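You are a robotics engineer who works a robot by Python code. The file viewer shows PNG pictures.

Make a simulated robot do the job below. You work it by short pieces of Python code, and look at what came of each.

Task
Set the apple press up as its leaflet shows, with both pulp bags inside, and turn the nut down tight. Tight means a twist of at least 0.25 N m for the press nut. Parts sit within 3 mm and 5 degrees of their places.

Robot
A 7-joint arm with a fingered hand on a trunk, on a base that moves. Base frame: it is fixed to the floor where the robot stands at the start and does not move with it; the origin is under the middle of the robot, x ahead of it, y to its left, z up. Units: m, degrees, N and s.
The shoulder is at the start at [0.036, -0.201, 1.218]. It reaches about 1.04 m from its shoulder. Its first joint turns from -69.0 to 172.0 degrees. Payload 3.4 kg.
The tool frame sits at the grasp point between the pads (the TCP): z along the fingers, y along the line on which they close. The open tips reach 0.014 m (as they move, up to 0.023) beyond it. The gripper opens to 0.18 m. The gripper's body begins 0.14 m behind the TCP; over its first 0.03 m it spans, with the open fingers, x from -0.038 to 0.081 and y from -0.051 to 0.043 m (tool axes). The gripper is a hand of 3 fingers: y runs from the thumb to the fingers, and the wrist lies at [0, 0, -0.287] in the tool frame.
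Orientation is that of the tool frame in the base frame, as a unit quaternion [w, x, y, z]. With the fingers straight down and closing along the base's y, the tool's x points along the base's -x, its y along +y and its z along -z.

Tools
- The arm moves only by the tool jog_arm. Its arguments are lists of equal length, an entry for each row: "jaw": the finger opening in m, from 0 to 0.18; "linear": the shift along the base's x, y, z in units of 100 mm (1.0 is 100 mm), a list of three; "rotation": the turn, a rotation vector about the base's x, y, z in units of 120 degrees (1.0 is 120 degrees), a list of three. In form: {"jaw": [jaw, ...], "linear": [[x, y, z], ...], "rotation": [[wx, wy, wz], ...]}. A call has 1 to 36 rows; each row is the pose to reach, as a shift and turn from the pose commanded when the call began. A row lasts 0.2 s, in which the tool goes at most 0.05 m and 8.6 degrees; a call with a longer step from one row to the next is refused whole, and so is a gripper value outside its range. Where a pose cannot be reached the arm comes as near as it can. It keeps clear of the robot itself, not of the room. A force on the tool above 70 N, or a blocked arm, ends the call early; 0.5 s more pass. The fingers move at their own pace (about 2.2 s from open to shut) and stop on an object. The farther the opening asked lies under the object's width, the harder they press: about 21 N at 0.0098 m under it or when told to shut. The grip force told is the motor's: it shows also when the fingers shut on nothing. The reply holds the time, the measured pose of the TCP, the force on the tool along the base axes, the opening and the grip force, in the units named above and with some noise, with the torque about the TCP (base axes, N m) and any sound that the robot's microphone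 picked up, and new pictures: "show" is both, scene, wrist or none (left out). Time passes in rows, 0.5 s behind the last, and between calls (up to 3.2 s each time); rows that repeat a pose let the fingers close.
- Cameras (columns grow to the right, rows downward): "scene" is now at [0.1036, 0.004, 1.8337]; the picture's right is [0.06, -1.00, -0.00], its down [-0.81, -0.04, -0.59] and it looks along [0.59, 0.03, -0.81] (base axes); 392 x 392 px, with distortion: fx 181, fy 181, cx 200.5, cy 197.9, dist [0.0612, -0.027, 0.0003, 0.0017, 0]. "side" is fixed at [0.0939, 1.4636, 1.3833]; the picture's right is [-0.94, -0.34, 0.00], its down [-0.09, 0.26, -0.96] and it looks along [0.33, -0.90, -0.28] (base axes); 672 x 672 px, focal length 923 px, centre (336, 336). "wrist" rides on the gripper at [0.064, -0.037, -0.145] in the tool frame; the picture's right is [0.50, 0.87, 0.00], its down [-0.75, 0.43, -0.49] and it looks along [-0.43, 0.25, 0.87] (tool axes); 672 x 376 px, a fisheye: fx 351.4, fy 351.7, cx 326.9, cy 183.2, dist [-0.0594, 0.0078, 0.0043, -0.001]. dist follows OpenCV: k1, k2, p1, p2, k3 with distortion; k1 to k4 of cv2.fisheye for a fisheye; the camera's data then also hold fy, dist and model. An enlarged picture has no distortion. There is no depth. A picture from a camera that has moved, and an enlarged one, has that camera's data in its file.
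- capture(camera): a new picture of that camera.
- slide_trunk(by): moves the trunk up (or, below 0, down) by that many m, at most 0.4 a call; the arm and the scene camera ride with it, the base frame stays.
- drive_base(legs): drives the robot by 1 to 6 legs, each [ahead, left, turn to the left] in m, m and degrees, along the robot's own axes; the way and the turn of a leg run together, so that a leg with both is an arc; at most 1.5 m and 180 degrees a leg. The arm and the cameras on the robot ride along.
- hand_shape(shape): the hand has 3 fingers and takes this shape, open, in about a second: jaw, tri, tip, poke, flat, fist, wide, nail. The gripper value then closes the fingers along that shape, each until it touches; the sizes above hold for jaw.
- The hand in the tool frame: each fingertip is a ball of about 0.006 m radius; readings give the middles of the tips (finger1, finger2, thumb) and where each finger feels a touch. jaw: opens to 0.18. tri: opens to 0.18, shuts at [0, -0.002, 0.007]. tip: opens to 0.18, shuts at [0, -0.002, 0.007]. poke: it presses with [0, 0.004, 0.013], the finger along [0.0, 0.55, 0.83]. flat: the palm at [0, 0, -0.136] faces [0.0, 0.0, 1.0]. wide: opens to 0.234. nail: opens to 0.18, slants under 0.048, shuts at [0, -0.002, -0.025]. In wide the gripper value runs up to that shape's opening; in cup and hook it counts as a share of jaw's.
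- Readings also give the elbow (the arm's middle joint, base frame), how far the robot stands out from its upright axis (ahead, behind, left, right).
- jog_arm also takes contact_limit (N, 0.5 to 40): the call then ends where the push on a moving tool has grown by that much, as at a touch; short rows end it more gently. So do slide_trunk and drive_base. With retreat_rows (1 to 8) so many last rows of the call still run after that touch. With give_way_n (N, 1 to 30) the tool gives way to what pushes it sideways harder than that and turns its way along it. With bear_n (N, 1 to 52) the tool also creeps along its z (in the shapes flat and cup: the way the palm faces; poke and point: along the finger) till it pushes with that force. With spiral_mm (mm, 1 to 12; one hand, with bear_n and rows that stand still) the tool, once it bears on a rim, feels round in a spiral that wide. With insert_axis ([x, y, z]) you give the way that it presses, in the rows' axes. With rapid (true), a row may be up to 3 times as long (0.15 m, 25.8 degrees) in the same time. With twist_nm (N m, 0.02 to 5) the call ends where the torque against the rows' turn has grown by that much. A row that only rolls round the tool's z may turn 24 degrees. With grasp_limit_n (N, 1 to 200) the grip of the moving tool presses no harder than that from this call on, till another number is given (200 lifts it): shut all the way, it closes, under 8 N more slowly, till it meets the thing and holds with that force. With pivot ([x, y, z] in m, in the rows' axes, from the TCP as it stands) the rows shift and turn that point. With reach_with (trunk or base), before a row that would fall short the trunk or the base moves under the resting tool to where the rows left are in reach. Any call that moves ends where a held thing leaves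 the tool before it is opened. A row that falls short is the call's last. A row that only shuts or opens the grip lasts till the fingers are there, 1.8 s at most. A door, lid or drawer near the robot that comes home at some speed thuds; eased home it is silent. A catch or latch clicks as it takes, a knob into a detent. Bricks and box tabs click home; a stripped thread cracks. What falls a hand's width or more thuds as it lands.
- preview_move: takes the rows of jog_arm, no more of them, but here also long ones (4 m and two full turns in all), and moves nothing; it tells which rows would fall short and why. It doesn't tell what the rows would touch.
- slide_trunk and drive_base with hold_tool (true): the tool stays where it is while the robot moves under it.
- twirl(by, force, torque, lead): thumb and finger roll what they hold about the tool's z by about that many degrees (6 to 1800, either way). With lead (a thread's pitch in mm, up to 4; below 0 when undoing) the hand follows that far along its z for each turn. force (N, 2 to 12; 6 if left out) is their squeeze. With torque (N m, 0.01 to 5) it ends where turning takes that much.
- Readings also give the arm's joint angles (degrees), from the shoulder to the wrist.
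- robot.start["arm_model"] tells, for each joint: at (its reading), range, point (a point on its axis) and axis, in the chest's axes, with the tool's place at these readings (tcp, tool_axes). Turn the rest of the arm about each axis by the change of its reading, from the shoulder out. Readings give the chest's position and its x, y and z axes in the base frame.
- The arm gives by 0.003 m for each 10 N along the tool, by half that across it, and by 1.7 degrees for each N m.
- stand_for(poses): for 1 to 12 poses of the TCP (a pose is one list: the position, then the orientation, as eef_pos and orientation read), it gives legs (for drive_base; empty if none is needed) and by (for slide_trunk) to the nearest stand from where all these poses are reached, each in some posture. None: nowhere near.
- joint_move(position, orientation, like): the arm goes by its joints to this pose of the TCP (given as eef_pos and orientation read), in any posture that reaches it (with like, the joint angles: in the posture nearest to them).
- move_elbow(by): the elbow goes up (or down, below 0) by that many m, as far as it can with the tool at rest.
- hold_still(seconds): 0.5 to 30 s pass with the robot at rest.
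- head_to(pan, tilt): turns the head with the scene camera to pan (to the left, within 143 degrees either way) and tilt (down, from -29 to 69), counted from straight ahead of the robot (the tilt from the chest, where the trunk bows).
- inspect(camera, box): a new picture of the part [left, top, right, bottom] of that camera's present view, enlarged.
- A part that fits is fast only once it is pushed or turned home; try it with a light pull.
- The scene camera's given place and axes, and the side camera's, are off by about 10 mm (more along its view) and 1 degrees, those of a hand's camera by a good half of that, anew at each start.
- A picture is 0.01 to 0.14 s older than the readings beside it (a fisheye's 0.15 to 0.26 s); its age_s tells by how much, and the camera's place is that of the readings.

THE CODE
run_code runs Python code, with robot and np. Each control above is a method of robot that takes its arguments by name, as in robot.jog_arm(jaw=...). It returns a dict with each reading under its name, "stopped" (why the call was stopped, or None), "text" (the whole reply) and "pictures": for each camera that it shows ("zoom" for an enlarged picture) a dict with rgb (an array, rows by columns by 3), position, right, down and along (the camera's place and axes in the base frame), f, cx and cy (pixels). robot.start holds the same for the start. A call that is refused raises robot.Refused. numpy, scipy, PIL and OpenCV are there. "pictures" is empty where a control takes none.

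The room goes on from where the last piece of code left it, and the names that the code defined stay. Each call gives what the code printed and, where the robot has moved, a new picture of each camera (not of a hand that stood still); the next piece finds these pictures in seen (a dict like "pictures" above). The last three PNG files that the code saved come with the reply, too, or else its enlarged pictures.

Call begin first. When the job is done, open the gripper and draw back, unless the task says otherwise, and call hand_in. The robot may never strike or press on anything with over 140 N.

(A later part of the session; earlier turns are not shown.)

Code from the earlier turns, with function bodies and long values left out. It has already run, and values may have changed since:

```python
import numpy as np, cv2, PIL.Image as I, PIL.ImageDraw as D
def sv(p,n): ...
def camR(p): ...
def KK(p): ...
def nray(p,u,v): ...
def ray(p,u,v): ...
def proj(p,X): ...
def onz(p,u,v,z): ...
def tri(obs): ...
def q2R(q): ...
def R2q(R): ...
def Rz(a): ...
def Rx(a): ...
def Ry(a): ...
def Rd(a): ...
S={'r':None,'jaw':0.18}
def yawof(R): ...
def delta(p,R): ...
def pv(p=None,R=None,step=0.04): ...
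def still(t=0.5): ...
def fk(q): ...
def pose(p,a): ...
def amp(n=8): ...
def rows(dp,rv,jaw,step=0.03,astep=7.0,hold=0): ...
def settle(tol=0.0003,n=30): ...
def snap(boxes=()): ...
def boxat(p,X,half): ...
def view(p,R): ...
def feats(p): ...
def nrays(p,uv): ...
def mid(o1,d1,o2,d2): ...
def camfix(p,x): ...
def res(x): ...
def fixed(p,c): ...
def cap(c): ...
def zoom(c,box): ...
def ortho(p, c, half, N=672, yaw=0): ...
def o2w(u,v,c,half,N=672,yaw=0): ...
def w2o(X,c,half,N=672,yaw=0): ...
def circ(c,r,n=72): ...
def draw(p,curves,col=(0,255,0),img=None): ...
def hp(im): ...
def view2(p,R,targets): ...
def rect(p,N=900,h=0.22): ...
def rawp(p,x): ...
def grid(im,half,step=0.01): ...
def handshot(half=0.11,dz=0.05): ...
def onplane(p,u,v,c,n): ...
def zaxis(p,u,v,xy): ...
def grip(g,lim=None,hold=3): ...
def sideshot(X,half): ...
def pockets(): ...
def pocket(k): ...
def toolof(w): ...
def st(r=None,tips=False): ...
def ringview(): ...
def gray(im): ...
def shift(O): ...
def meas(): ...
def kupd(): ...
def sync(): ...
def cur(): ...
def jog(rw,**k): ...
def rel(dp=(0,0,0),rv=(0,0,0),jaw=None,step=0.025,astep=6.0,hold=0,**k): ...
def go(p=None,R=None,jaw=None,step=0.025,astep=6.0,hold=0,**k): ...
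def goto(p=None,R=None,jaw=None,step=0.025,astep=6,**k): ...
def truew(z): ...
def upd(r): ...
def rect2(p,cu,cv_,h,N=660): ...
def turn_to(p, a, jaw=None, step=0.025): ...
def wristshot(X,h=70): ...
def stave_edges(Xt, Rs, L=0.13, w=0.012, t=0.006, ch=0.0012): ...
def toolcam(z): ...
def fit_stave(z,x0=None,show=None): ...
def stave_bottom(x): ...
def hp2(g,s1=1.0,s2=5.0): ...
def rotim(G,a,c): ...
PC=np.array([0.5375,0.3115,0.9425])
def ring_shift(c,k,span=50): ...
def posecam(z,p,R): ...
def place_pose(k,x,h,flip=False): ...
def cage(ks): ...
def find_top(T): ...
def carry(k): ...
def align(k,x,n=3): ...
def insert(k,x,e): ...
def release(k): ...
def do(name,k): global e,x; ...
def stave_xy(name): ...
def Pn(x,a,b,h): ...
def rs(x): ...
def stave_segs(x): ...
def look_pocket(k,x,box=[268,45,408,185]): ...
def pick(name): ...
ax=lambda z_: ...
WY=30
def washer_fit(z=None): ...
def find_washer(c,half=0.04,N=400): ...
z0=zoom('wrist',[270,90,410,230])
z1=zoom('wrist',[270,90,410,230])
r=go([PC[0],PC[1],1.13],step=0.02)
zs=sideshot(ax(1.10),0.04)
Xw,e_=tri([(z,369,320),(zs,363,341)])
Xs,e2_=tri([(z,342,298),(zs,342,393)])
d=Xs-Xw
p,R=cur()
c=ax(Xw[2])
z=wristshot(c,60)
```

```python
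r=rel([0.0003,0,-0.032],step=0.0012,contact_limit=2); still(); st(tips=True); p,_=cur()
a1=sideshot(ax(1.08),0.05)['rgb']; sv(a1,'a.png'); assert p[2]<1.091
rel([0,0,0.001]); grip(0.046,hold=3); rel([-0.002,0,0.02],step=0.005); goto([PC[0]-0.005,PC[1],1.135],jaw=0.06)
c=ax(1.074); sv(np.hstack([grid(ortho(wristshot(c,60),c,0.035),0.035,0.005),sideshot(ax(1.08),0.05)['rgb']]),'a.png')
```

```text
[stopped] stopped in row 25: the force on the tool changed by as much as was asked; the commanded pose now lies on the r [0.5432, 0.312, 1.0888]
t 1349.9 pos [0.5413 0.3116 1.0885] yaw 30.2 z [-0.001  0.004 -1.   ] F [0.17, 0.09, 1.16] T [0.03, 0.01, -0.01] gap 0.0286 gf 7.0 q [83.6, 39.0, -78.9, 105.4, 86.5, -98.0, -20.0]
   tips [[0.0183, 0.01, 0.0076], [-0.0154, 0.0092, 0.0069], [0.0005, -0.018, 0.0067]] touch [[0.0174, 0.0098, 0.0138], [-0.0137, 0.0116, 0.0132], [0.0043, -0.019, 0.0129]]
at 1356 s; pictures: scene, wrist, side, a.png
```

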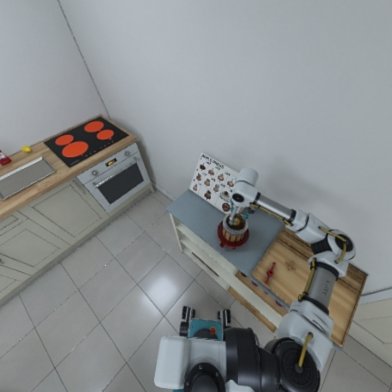

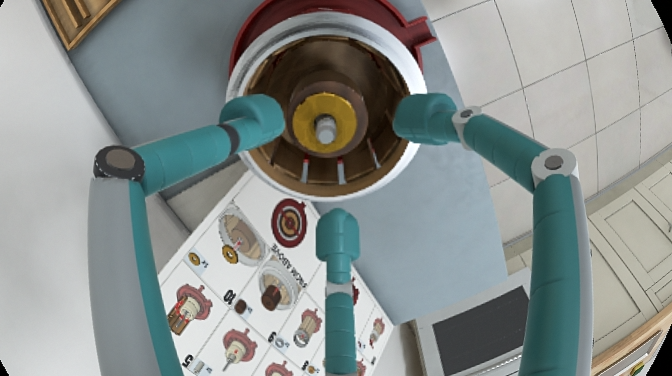

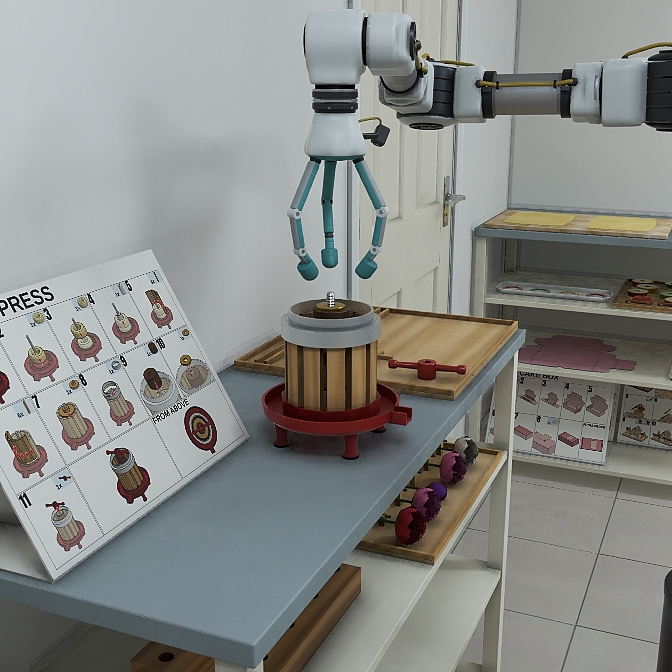

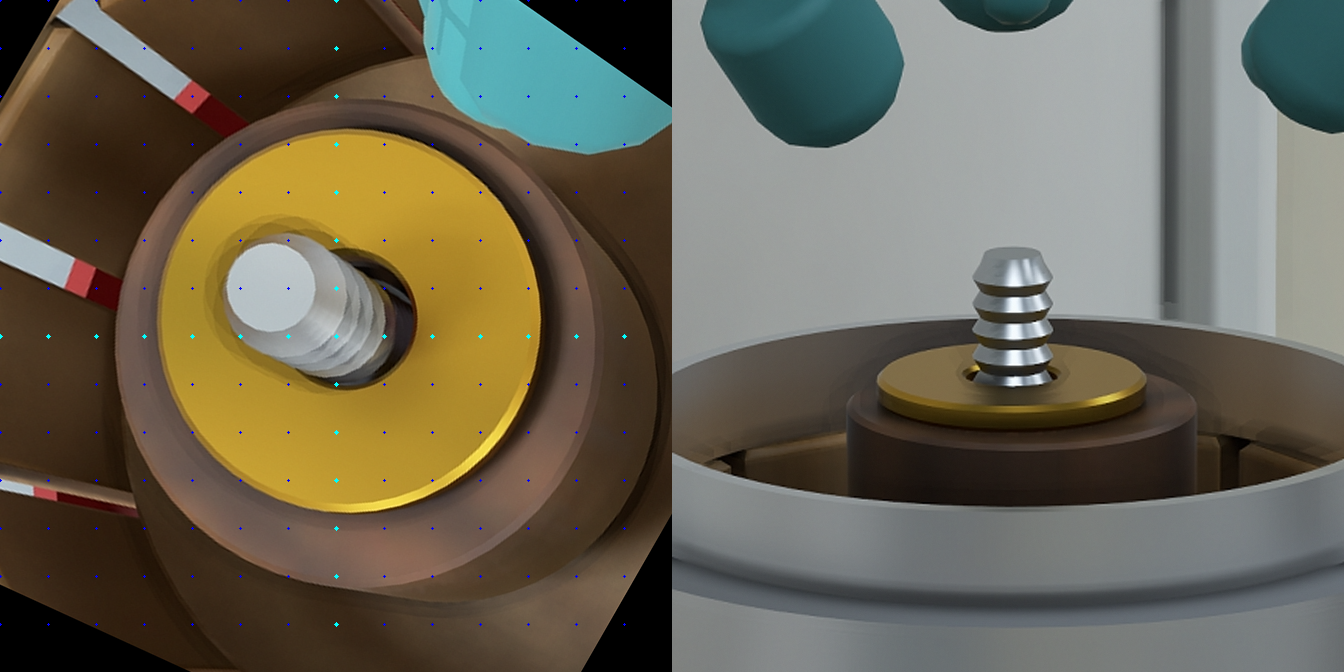

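```python
nu=np.array([0.4745,0.0269,0.9145])
go([0.52,0.12,1.13],Rd(0)); go([0.49,0.04,1.0]); goto([nu[0],nu[1],0.95],Rd(0)); st()
z=wristshot(nu,150); zs=sideshot(nu+[0,0,-0.005],0.075)
sv(np.hstack([grid(ortho(z,nu,0.075),0.075),draw(zs,[circ(nu,0.016),circ(nu-[0,0,0.0265],0.016),nu+np.array([[-0.065,0,-0.0085],[0.065,0,-0.0085]])])]),'a.png')
```

```text
t 1363.4 pos [0.4745 0.0269 0.9499] yaw -0.0 z [-0.  0. -1.] F [-0.08, 0.06, -0.1] T [-0.02, -0.02, -0.01] gap 0.0596 gf 0.1 q [60.4, 82.0, -82.8, 138.6, 70.2, -78.7, 3.0]
at 1363 s; pictures: scene, wrist, side, a.png
```

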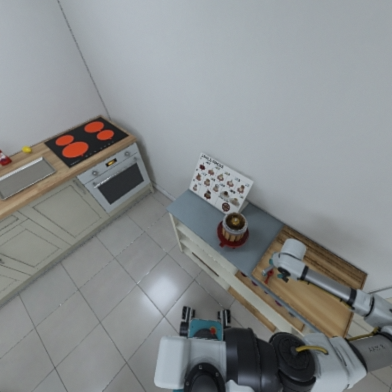

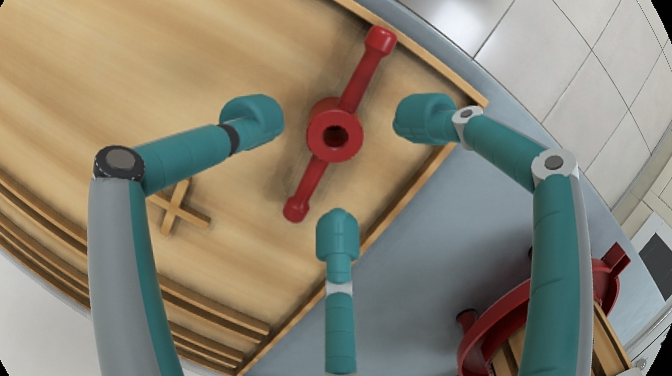

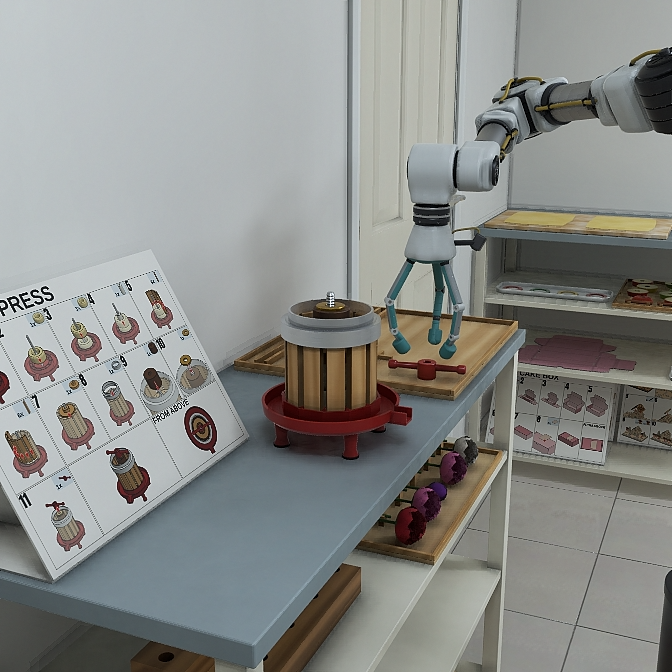

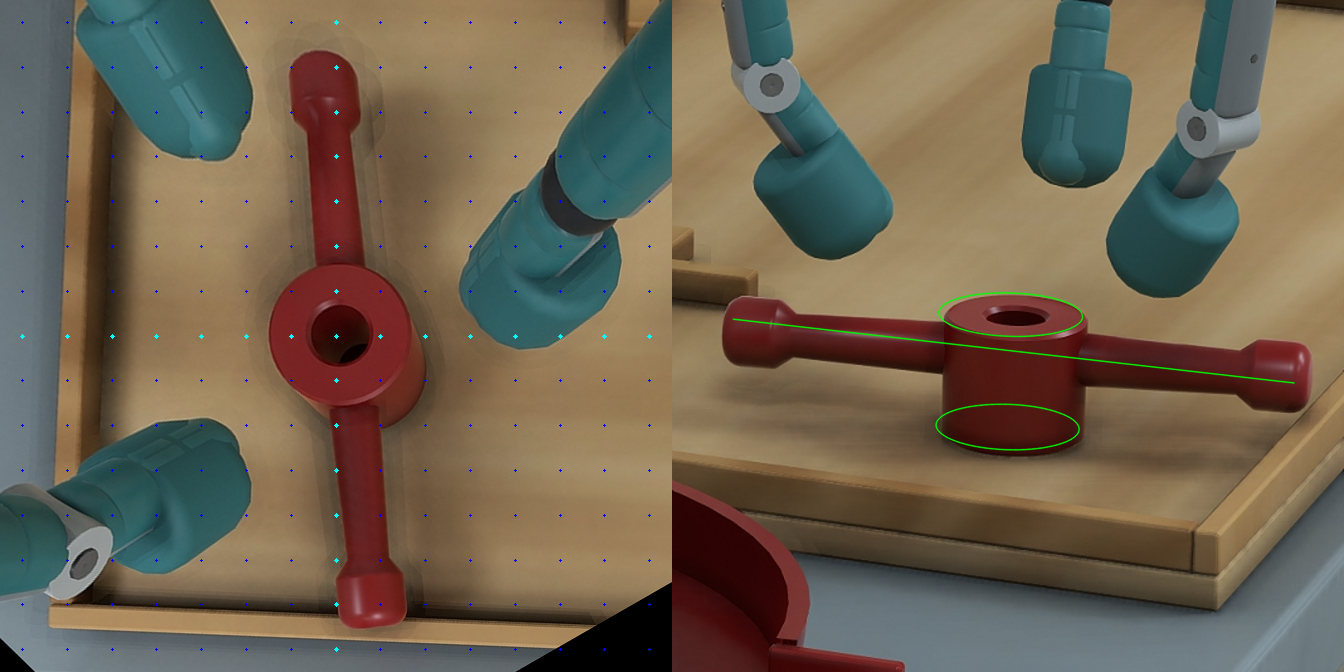

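```python
nu=np.array([0.4751,0.0258,0.9145]); NY=5.3; ty=Rd(NY)[:,1]
goto(nu+0.0015*ty+[0,0,0.02],Rd(NY),jaw=0.05); r=go(nu+0.0015*ty+[0,0,0.002],step=0.003,contact_limit=2.5); still(); st(); assert not r['stopped']
grip(0.0,lim=6,hold=5); grip(0.0,lim=15,hold=2); r=still(); st(tips=True); a1=grid(ortho(wristshot(nu,110),nu,0.05),0.05)
rel([0,0,0.012],step=0.004); r=still(4); st(tips=True); p,R=cur()
sv(np.hstack([a1,sideshot(p-[0,0,0.005],0.075)['rgb']]),'a.png')
```

```text
t 1367.3 pos [0.4748 0.0274 0.9164] yaw 5.2 z [-0.001 -0.001 -1.   ] F [-0.28, 0.19, 0.14] T [0.01, 0.0, -0.01] gap 0.0505 gf 0.0 q [60.6, 80.0, -89.1, 135.7, 65.5, -74.9, -1.4]
t 1371.4 pos [0.4748 0.0274 0.9164] yaw 5.2 z [-0.001 -0.001 -1.   ] F [0.31, -0.27, 0.47] T [-0.02, 0.02, 0.0] gap 0.0298 gf 10.5 q [60.6, 80.0, -89.1, 135.7, 65.5, -74.9, -1.4]
   tips [[0.016, 0.0093, 0.0069], [-0.014, 0.0089, 0.0076], [0.0003, -0.0189, 0.0061]] touch [[0.013, 0.0088, 0.0072], [-0.0128, 0.0087, 0.0069], [0.0006, -0.0173, 0.0062]]
t 1376.5 pos [0.475  0.0273 0.9284] yaw 5.2 z [-0.001 -0.002 -1.   ] F [0.01, -0.03, -2.2] T [0.0, 0.03, 0.03] gap 0.0293 gf 15.0 q [61.6, 80.6, -88.0, 136.7, 67.1, -76.2, -1.7]
   tips [[0.0158, 0.0114, 0.007], [-0.0136, 0.0102, 0.007], [0.0004, -0.0191, 0.006]] touch [[0.013, 0.0092, 0.0064], [-0.0108, 0.0097, 0.0074], [0.0002, -0.0167, 0.0059]]
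at 1377 s; pictures: scene, wrist, side, a.png
```

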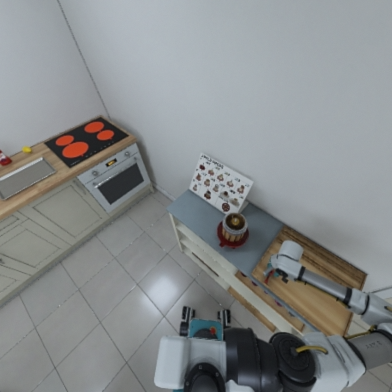

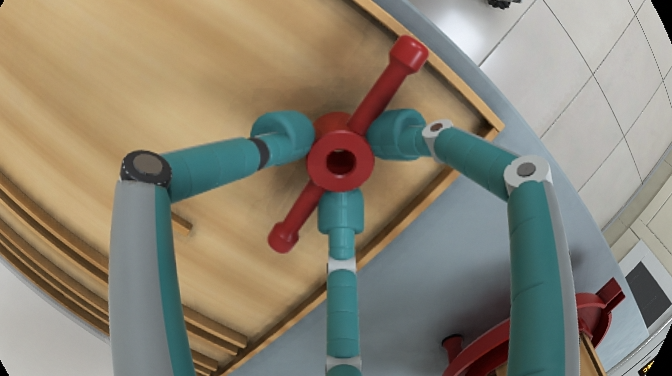

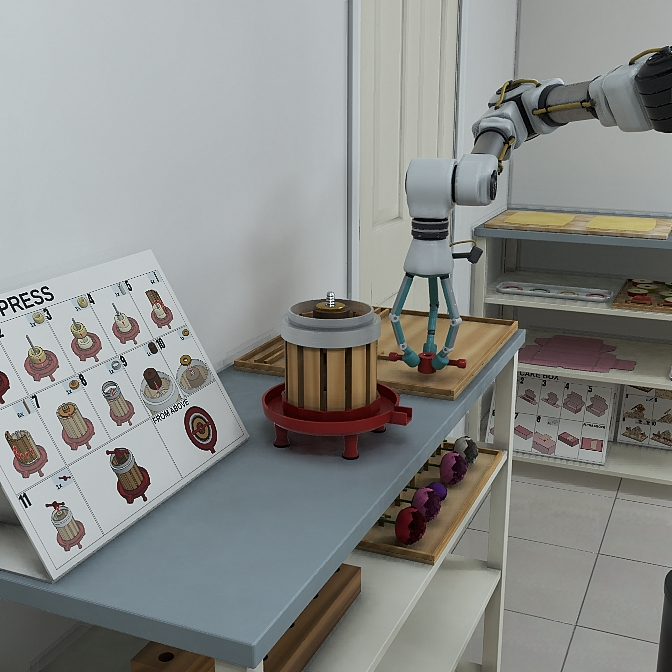

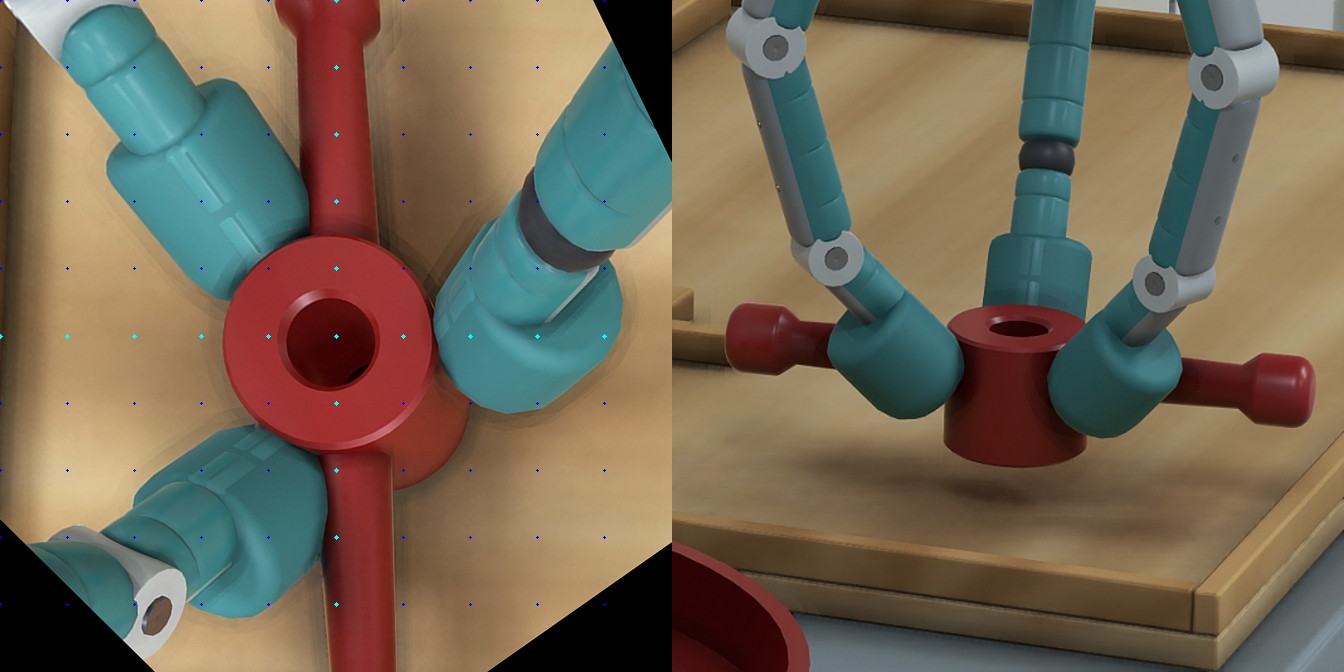

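```python
go([0.52,0.05,1.03],step=0.018); go([0.55,0.14,1.15],step=0.02); turn_to([PC[0],PC[1],1.145],70,step=0.02); goto([PC[0],PC[1],1.131],Rd(70)); st(tips=True)
NV=[]
def nutview():
    p,R=cur(); zs=sideshot(ax(1.11),0.035); zw=zoom('wrist',[290,105,390,205]); NV.append((p,R,zs,zw))
    return draw(zs,[circ(ax(p[2]-0.002),0.016),circ(ax(p[2]-0.029),0.016),circ(ax(1.0935),0.004)])
i1=nutview(); turn_to([PC[0],PC[1],1.131],160); st(tips=True); i2=nutview()
sv(np.hstack([i1,i2]),'a.png'); c=toolcam(NV[1][3]); sv(draw(c,[circ([0,0,0.002],0.016),circ([0,0,0.029],0.016),circ([0,0,0.002],0.0075)]),'b.png')
```

```text
t 1389.4 pos [0.5376 0.3115 1.1308] yaw 70.0 z [ 0. -0. -1.] F [0.19, -0.13, -2.39] T [-0.01, -0.01, 0.03] gap 0.029 gf 14.8 q [87.7, 38.3, -76.4, 104.8, 90.9, -102.3, -59.0]
   tips [[0.0158, 0.0114, 0.007], [-0.0145, 0.0104, 0.0065], [0.0004, -0.0191, 0.006]] touch [[0.0129, 0.0095, 0.0069], [-0.0114, 0.0102, 0.0075], [0.0005, -0.0161, 0.0059]]
t 1394.0 pos [0.5375 0.3115 1.131 ] yaw 160.0 z [-0. -0. -1.] F [0.07, -0.25, -2.29] T [0.02, -0.02, 0.0] gap 0.0287 gf 14.7 q [87.9, 38.4, -76.7, 104.8, 91.2, -102.0, -148.8]
   tips [[0.0158, 0.0114, 0.007], [-0.0145, 0.0104, 0.0065], [0.0004, -0.0191, 0.006]] touch [[0.0126, 0.0102, 0.0075], [-0.0108, 0.01, 0.0068], [0.0011, -0.0152, 0.0055]]
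at 1394 s; pictures: scene, wrist, side, a.png, b.png
```

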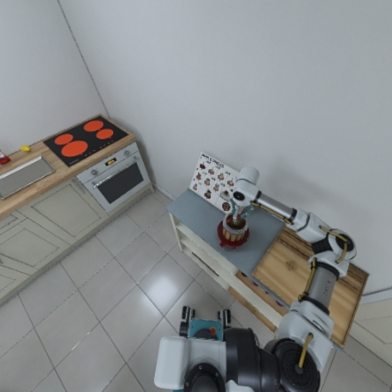

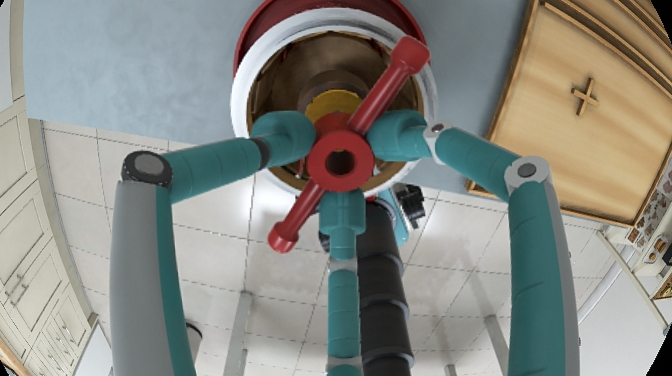

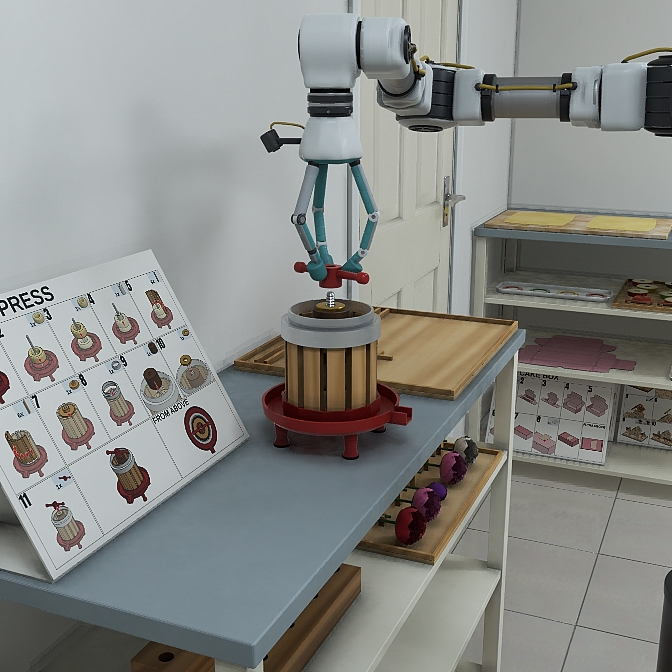

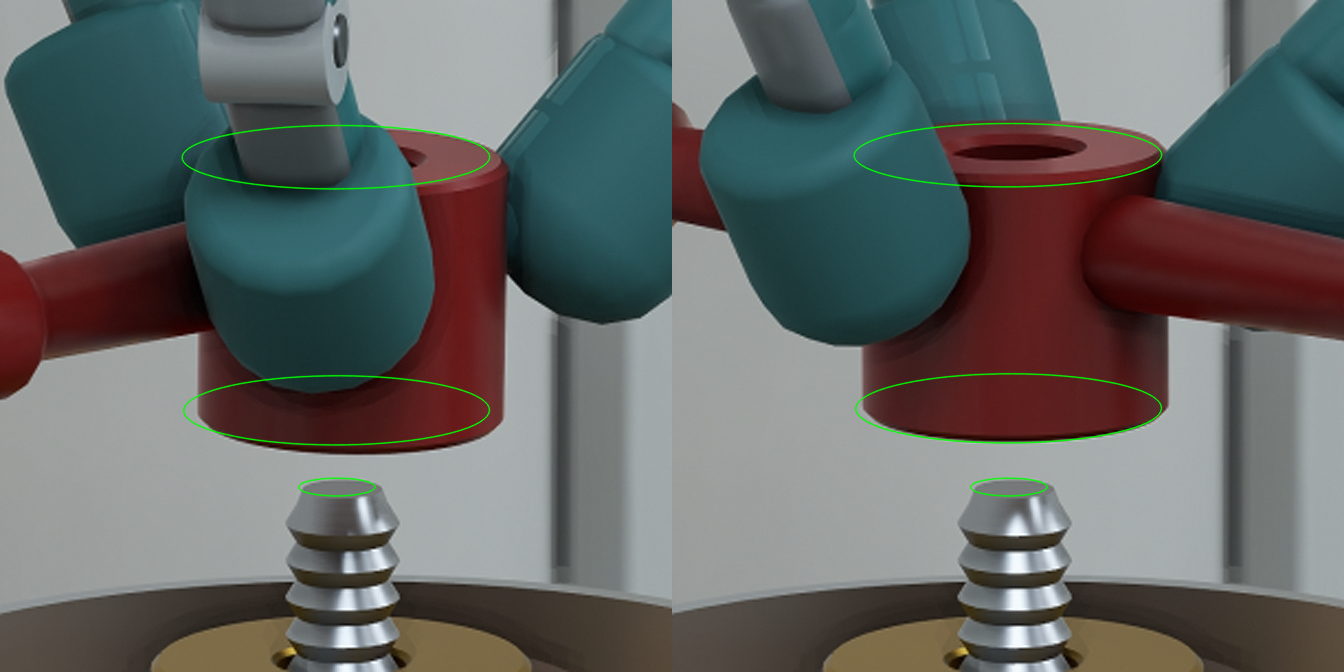

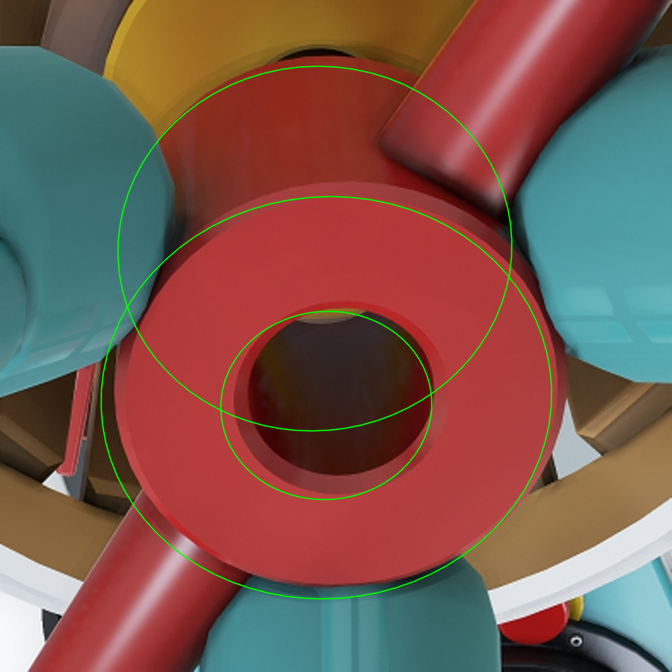

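```python
SPX=np.array([0.5373,0.3115]); off=np.array([0.0008,0.0004,0])
def tcp_for(a,z,off_=None): return np.r_[SPX,z]-Rd(a)@(off if off_ is None else off_)
goto(tcp_for(160,1.127),Rd(160))
r=go(tcp_for(160,1.105),step=0.001,contact_limit=2.5); still(); st(tips=True)
sv(sideshot(ax(1.10),0.05),'a.png')
```

```text
[stopped] stopped in row 10: the force on the tool changed by as much as was asked; the commanded pose now lies on the r [0.5377, 0.3125, 1.1197]
t 1398.6 pos [0.5372 0.3124 1.1203] yaw 160.1 z [-0.003  0.005 -1.   ] F [-1.64, 0.03, -1.54] T [0.02, -0.01, -0.02] gap 0.0285 gf 14.7 q [86.8, 38.6, -77.0, 105.1, 90.0, -101.0, -149.3]
   tips [[0.0167, 0.0108, 0.0071], [-0.0133, 0.0107, 0.0056], [0.0004, -0.0191, 0.006]] touch [[0.013, 0.0104, 0.0068], [-0.0115, 0.01, 0.0066], [0.0017, -0.0152, 0.0056]]
at 1399 s; pictures: scene, wrist, side, a.png
```

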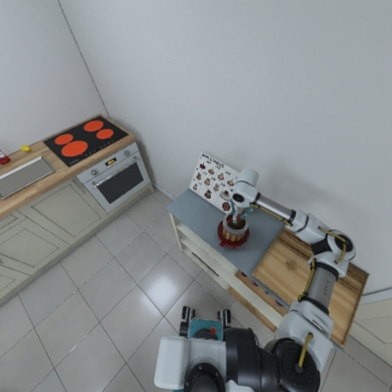

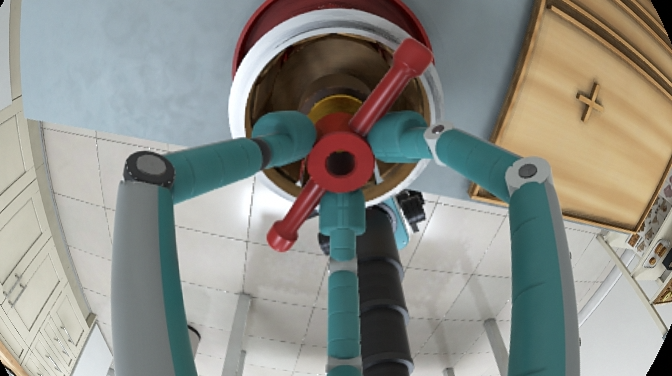

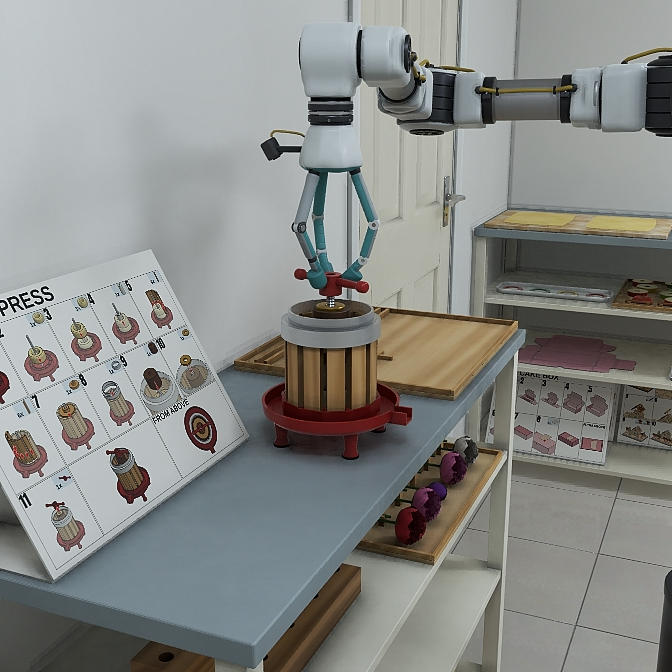

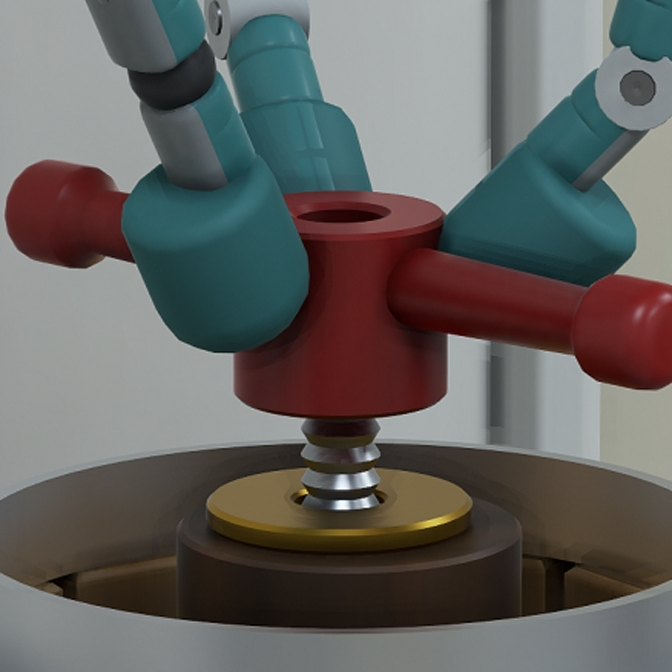

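```python
def screw(deg,lead=0.004,per=7.5,off_=None,**k):
    p0,R=cur(); n=int(np.ceil(abs(deg)/per)); o=R@(off if off_ is None else off_); L=[];W=[]
    for i in range(1,n+1):
        a=-deg*i/n; L.append(((o-Rz(a)@o+[0,0,lead*a/360])*10).tolist()); W.append([0,0,a/120])
    L+=[L[-1]]*2; W+=[W[-1]]*2
    return jog(dict(jaw=[S['jaw']]*len(L),linear=L,rotation=W),**k)
def nutz():
    zs=sideshot(ax(1.095),0.04); return zs
rel([-0.0005,0,0]); r=rel(hold=6,bear_n=3); st(); i1=nutz()['rgb']
r=screw(90,bear_n=3,twist_nm=0.12); st(tips=True); i2=nutz()['rgb']; sv(np.hstack([i1,i2]),'a.png')
```

```text
t 1402.4 pos [0.5364 0.3121 1.1198] yaw 160.0 z [-0.001  0.004 -1.   ] F [0.78, -2.24, 0.94] T [-0.08, -0.05, -0.06] gap 0.0293 gf 15.2 q [86.8, 38.3, -77.0, 105.0, 90.0, -101.2, -149.1]
t 1405.9 pos [0.5391 0.3128 1.1194] yaw 69.7 z [-0.001 -0.003 -1.   ] F [3.08, -0.22, 0.5] T [0.02, 0.0, 0.05] gap 0.0296 gf 14.4 q [85.1, 37.8, -74.8, 104.7, 88.8, -102.8, -58.9]
   tips [[0.0164, 0.0108, 0.007], [-0.0139, 0.0095, 0.0061], [-0.0004, -0.0194, 0.0067]] touch [[0.0133, 0.0104, 0.0067], [-0.0104, 0.0087, 0.006], [0.0009, -0.0156, 0.0058]]
at 1406 s; pictures: scene, wrist, side, a.png
```

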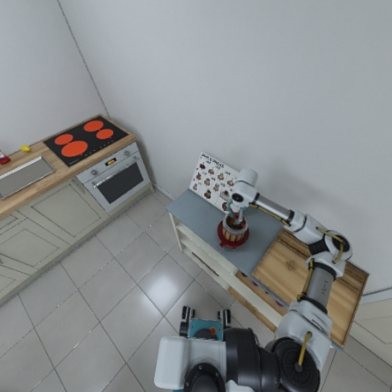

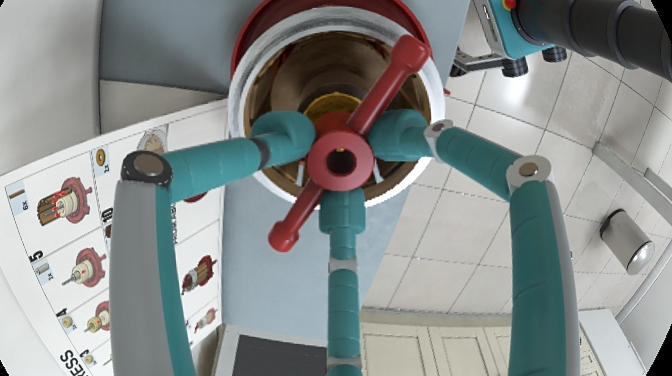

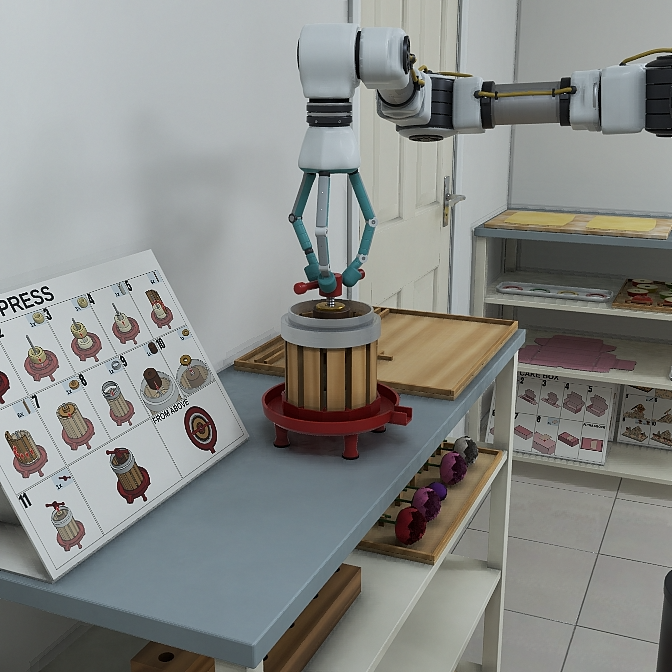

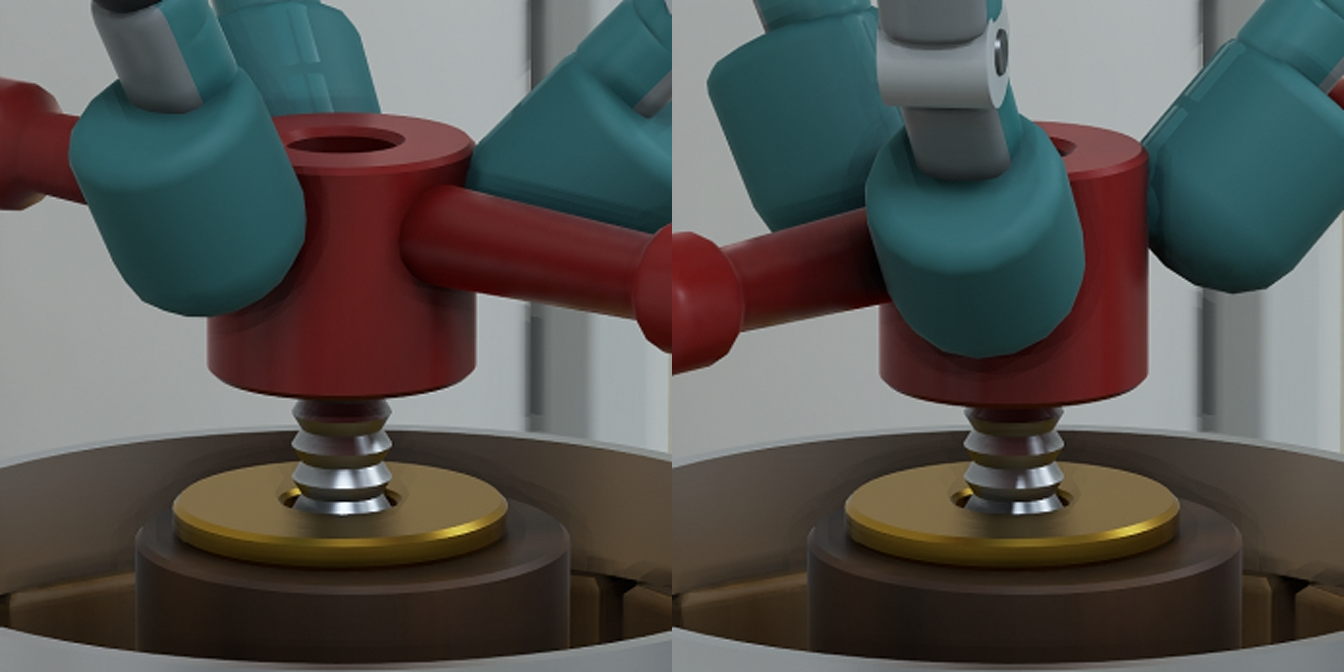

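```python
def ease():
    F=np.array(still(0.5)['mean force']); 
    if np.linalg.norm(F[:2])>1.2: rel(np.clip([F[0]*0.00018,F[1]*0.00018,0],-0.001,0.001))
    return F
for i in range(2):
    print(ease()); r=screw(90,bear_n=3,twist_nm=0.12); st()
    if r['stopped']: break
print(ease()); st(tips=True); sv(nutz(),'a.png')
```

```text
[3.25 0.21 0.38]
t 1410.7 pos [0.54   0.3114 1.1175] yaw -19.9 z [-0.001 -0.003 -1.   ] F [2.07, -2.8, 0.05] T [0.02, -0.04, 0.07] gap 0.0296 gf 15.3 q [82.9, 37.3, -72.2, 104.5, 87.5, -104.7, 30.4]
[ 2.33 -2.87  0.46]
t 1415.5 pos [0.5371 0.3098 1.1166] yaw -109.7 z [-0.003  0.001 -1.   ] F [-1.04, -4.4, 0.53] T [-0.01, 0.01, 0.06] gap 0.0298 gf 15.1 q [81.1, 37.2, -70.4, 104.9, 86.4, -105.5, 120.2]
[-0.83 -4.96  0.54]
t 1416.8 pos [0.537  0.3092 1.1166] yaw -109.7 z [-0.003  0.001 -1.   ] F [0.0, -2.9, -0.3] T [0.01, -0.02, 0.04] gap 0.0296 gf 14.7 q [82.7, 37.7, -71.9, 105.1, 87.6, -104.5, 120.4]
   tips [[0.016, 0.012, 0.0067], [-0.0136, 0.0102, 0.0062], [-0.0004, -0.0194, 0.0067]] touch [[0.0129, 0.0096, 0.007], [-0.0107, 0.0099, 0.006], [0.001, -0.0144, 0.0052]]
at 1417 s; pictures: scene, wrist, side, a.png
```

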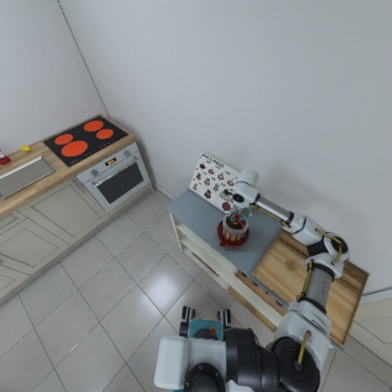

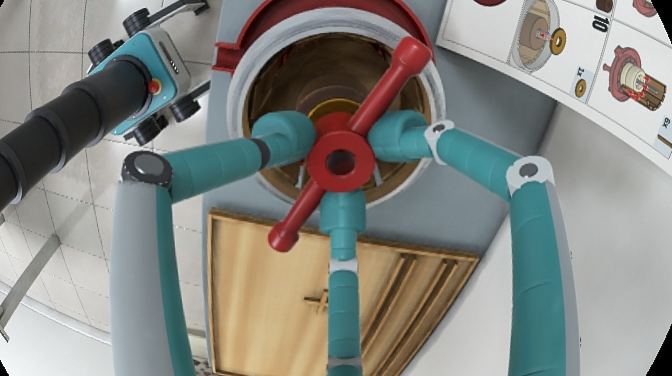

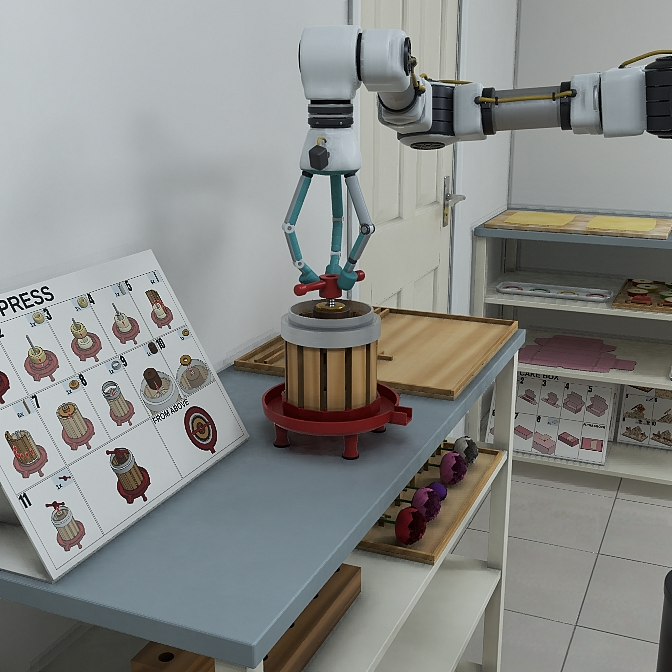

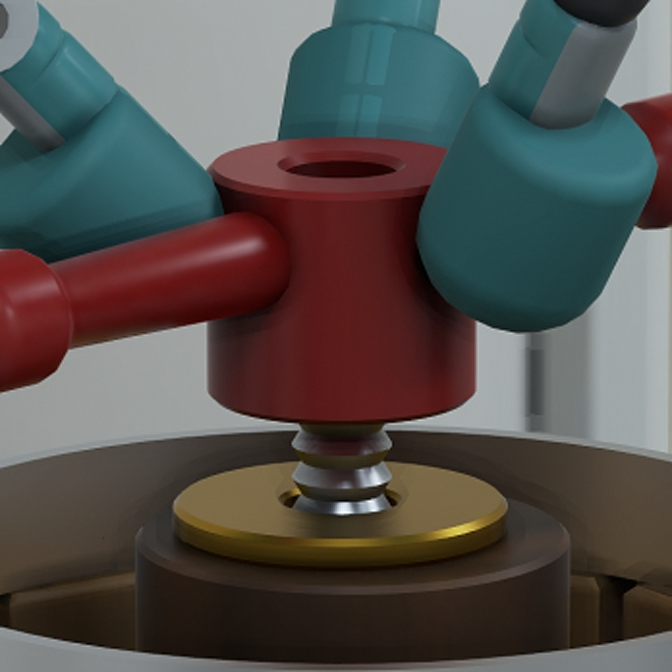

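```python
r=rel([0,0,0.0012],hold=2); r=still(); print('pull',r['mean force']); rel([0,0,-0.0012]); assert r['mean force'][2]<-3
off=np.zeros(3); NZ=1.1146; NA=-109.7; TURNED=270
def regrip(lim=15,dz=0.002):
    global NA
    grip(0.05,hold=2); r=go(np.r_[SPX,NZ+0.022],step=0.006); NA+=180
    p,R=cur(); n=10; s=(1-np.cos(np.pi*np.arange(1,n+5)/(n+4)))/2; da=(NA-yawof(R)+360)%360
    jog(dict(jaw=[0.05]*len(s),linear=[[0,0,0]]*len(s),rotation=[[0,0,da*t/120] for t in s]))
    goto(np.r_[SPX,NZ+0.02],Rd(NA)); r=go(np.r_[SPX,NZ+dz],step=0.003,contact_limit=3); assert not r['stopped']
    grip(0.0,lim=6,hold=4); r=grip(0.0,lim=lim,hold=2); F=ease(); print('  grip',r['finger_gap'],r['grasp_force'],F,S['r']['torque'])
def stroke(deg=180,tw=0.14):
    global NA,NZ,TURNED
    for i in range(int(deg/90)):
        a0=yawof(cur()[1]); r=screw(90,twist_nm=tw); d=(a0-yawof(cur()[1]))%360; d=d-360 if d>270 else d; NA-=d; NZ-=0.004*d/360; TURNED+=d
        F=ease(); print('  turned %.0f'%TURNED,'NZ %.4f'%NZ,'F',F,'T',r['torque'],S['r']['torque'],r['grasp_force'])
        if r['stopped']: return False
    return True
regrip(); stroke(); st(tips=True); sv(nutz(),'a.png')
```

```text
pull [-0.09, -1.58, -1.62]
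Traceback (most recent call last):
  File "code100", line 2, in <module>
    r=rel([0,0,0.0012],hold=2); r=still(); print('pull',r['mean force']); rel([0,0,-0.0012]); assert r['mean force'][2]<-3
                                                                                                     ^^^^^^^^^^^^^^^^^^^^^
AssertionError
at 1419 s; pictures: scene, wrist, side
```

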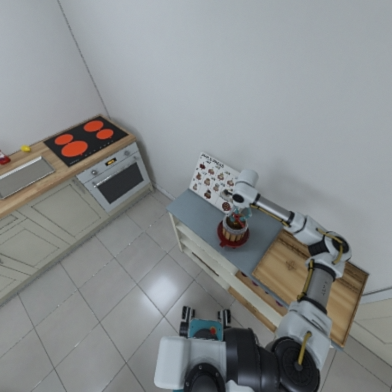

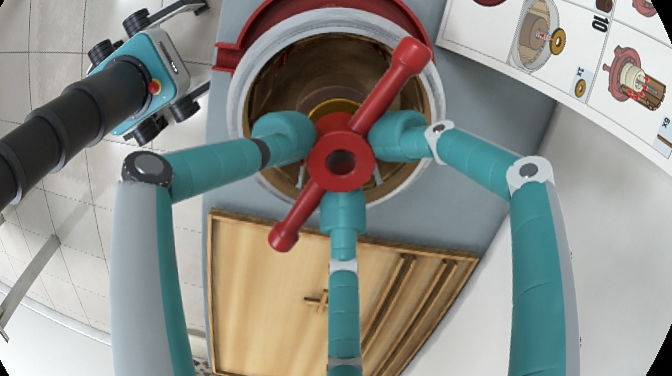

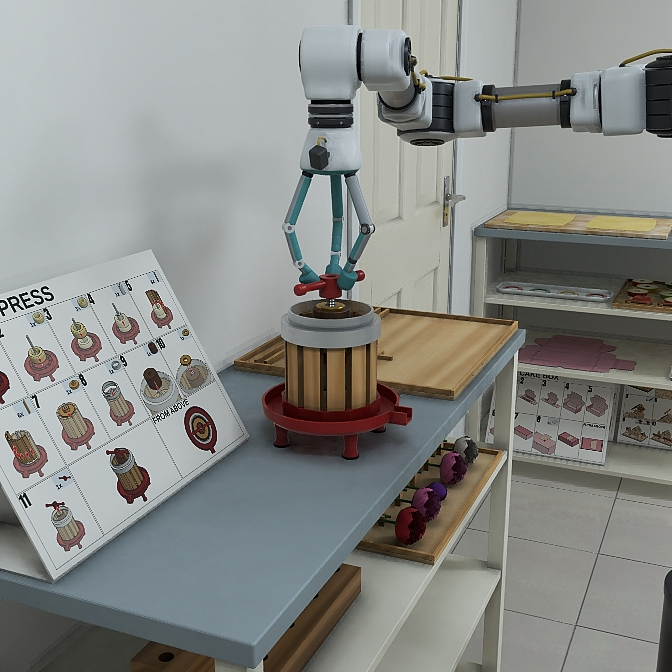

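```python
p0,_=cur(); i1=nutz()['rgb']
r=rel([0,0,0.0035],step=0.0007,hold=1,contact_limit=5); r=still(); print('pull',r['mean force'],cur()[0]-p0); i2=nutz()['rgb']; go(p0); r=still(); print(r['mean force'])
sv(np.hstack([i1[:,150:520],i2[:,150:520]]),'a.png')
```

```text
[stopped] stopped in row 6: the force on the tool changed by as much as was asked; the commanded pose now lies on the ro [0.5377, 0.3103, 1.1165]
pull [0.21, -2.59, -2.83] [-0.0001  0.0002  0.0006]
[-0.21, -1.14, -2.33]
at 1423 s; pictures: scene, wrist, side, a.png
```

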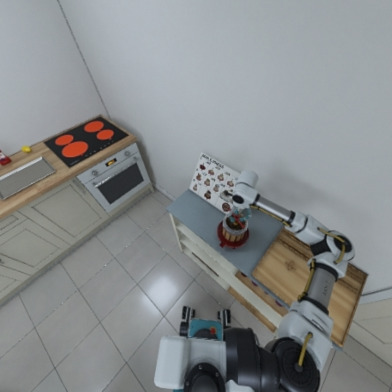

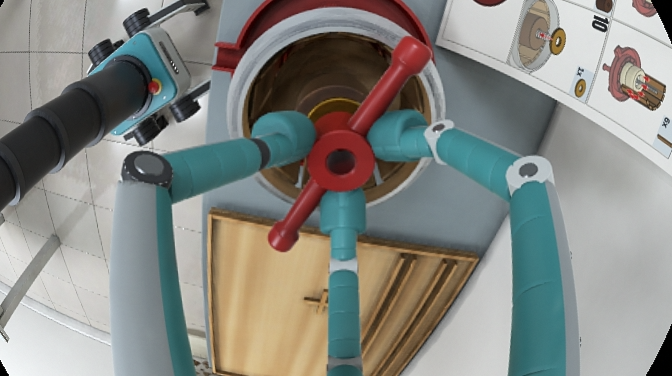

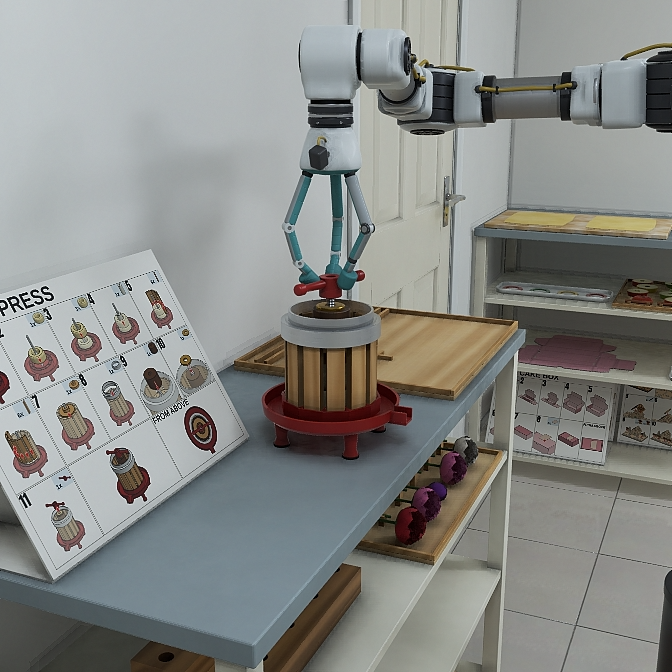

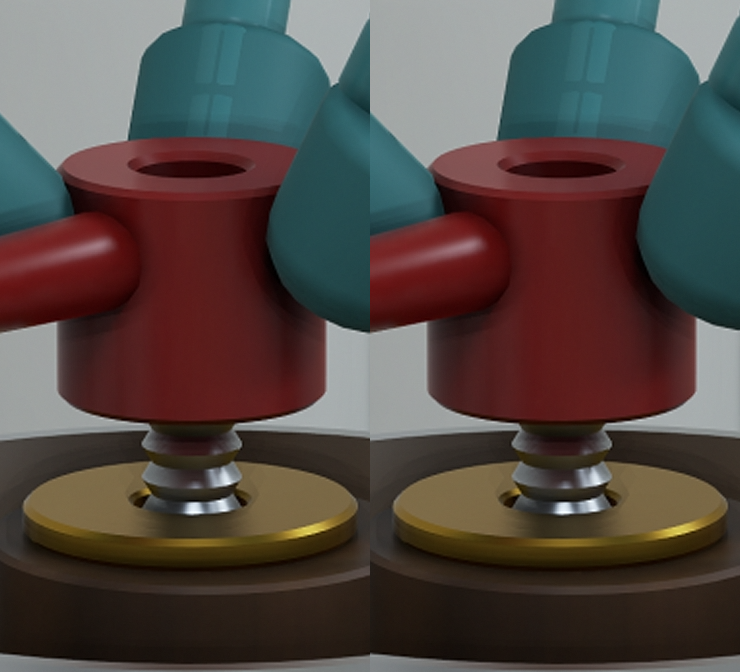

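```python
off=np.zeros(3); NZ=1.1146; NA=-109.7; TURNED=270
def regrip(lim=15,dz=0.002):
    global NA
    grip(0.05,hold=2); r=go(np.r_[SPX,NZ+0.022],step=0.006); NA+=180
    p,R=cur(); s=(1-np.cos(np.pi*np.arange(1,15)/14))/2; da=(NA-yawof(R)+360)%360
    rv=-R[:,2]*da/120
    jog(dict(jaw=[0.05]*len(s),linear=[[0,0,0]]*len(s),rotation=[(rv*t).tolist() for t in s]))
    goto(np.r_[SPX,NZ+0.02],Rd(NA)); r=go(np.r_[SPX,NZ+dz],step=0.003,contact_limit=3); assert not r['stopped']
    grip(0.0,lim=6,hold=4); r=grip(0.0,lim=lim,hold=2); F=ease(); print('  grip',r['finger_gap'],r['grasp_force'],F,S['r']['torque'])
def stroke(deg=180,tw=0.14):
    global NA,NZ,TURNED
    for i in range(int(deg/90)):
        a0=yawof(cur()[1]); r=screw(90,twist_nm=tw); d=(a0-yawof(cur()[1]))%360; d=d-360 if d>270 else d; NA-=d; NZ-=0.004*d/360; TURNED+=d
        F=ease(); print('  turned %.0f'%TURNED,'NZ %.4f'%NZ,'F',F,'T',r['torque'],S['r']['torque'],r['grasp_force'])
        if r['stopped']: return False
    return True
regrip(); stroke(); st(tips=True); sv(nutz(),'a.png')
```

```text
grip 0.0282 14.8 [-0.91  1.96 -0.06] [0.03, 0.01, 0.04]
  turned 360 NZ 1.1136 F [-0.47  3.74  0.82] T [-0.01, -0.03, 0.03] [-0.01, -0.03, 0.06] 14.9
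  turned 450 NZ 1.1126 F [ 4.31  1.46 -0.06] T [-0.02, -0.04, 0.03] [-0.04, -0.01, 0.06] 15.2
t 1445.1 pos [0.5404 0.313  1.1147] yaw -109.9 z [ 0.003  0.    -1.   ] F [3.8, 1.6, -0.2] T [-0.04, -0.01, 0.06] gap 0.0282 gf 15.3 q [82.9, 38.0, -74.4, 105.2, 86.8, -102.3, 120.5]
   tips [[0.014, 0.0091, 0.0068], [-0.0175, 0.0085, 0.0071], [0.0001, -0.0194, 0.0061]] touch [[0.0105, 0.0088, 0.0075], [-0.0153, 0.0073, 0.0071], [-0.0004, -0.0158, 0.0059]]
at 1445 s; pictures: scene, wrist, side, a.png
```

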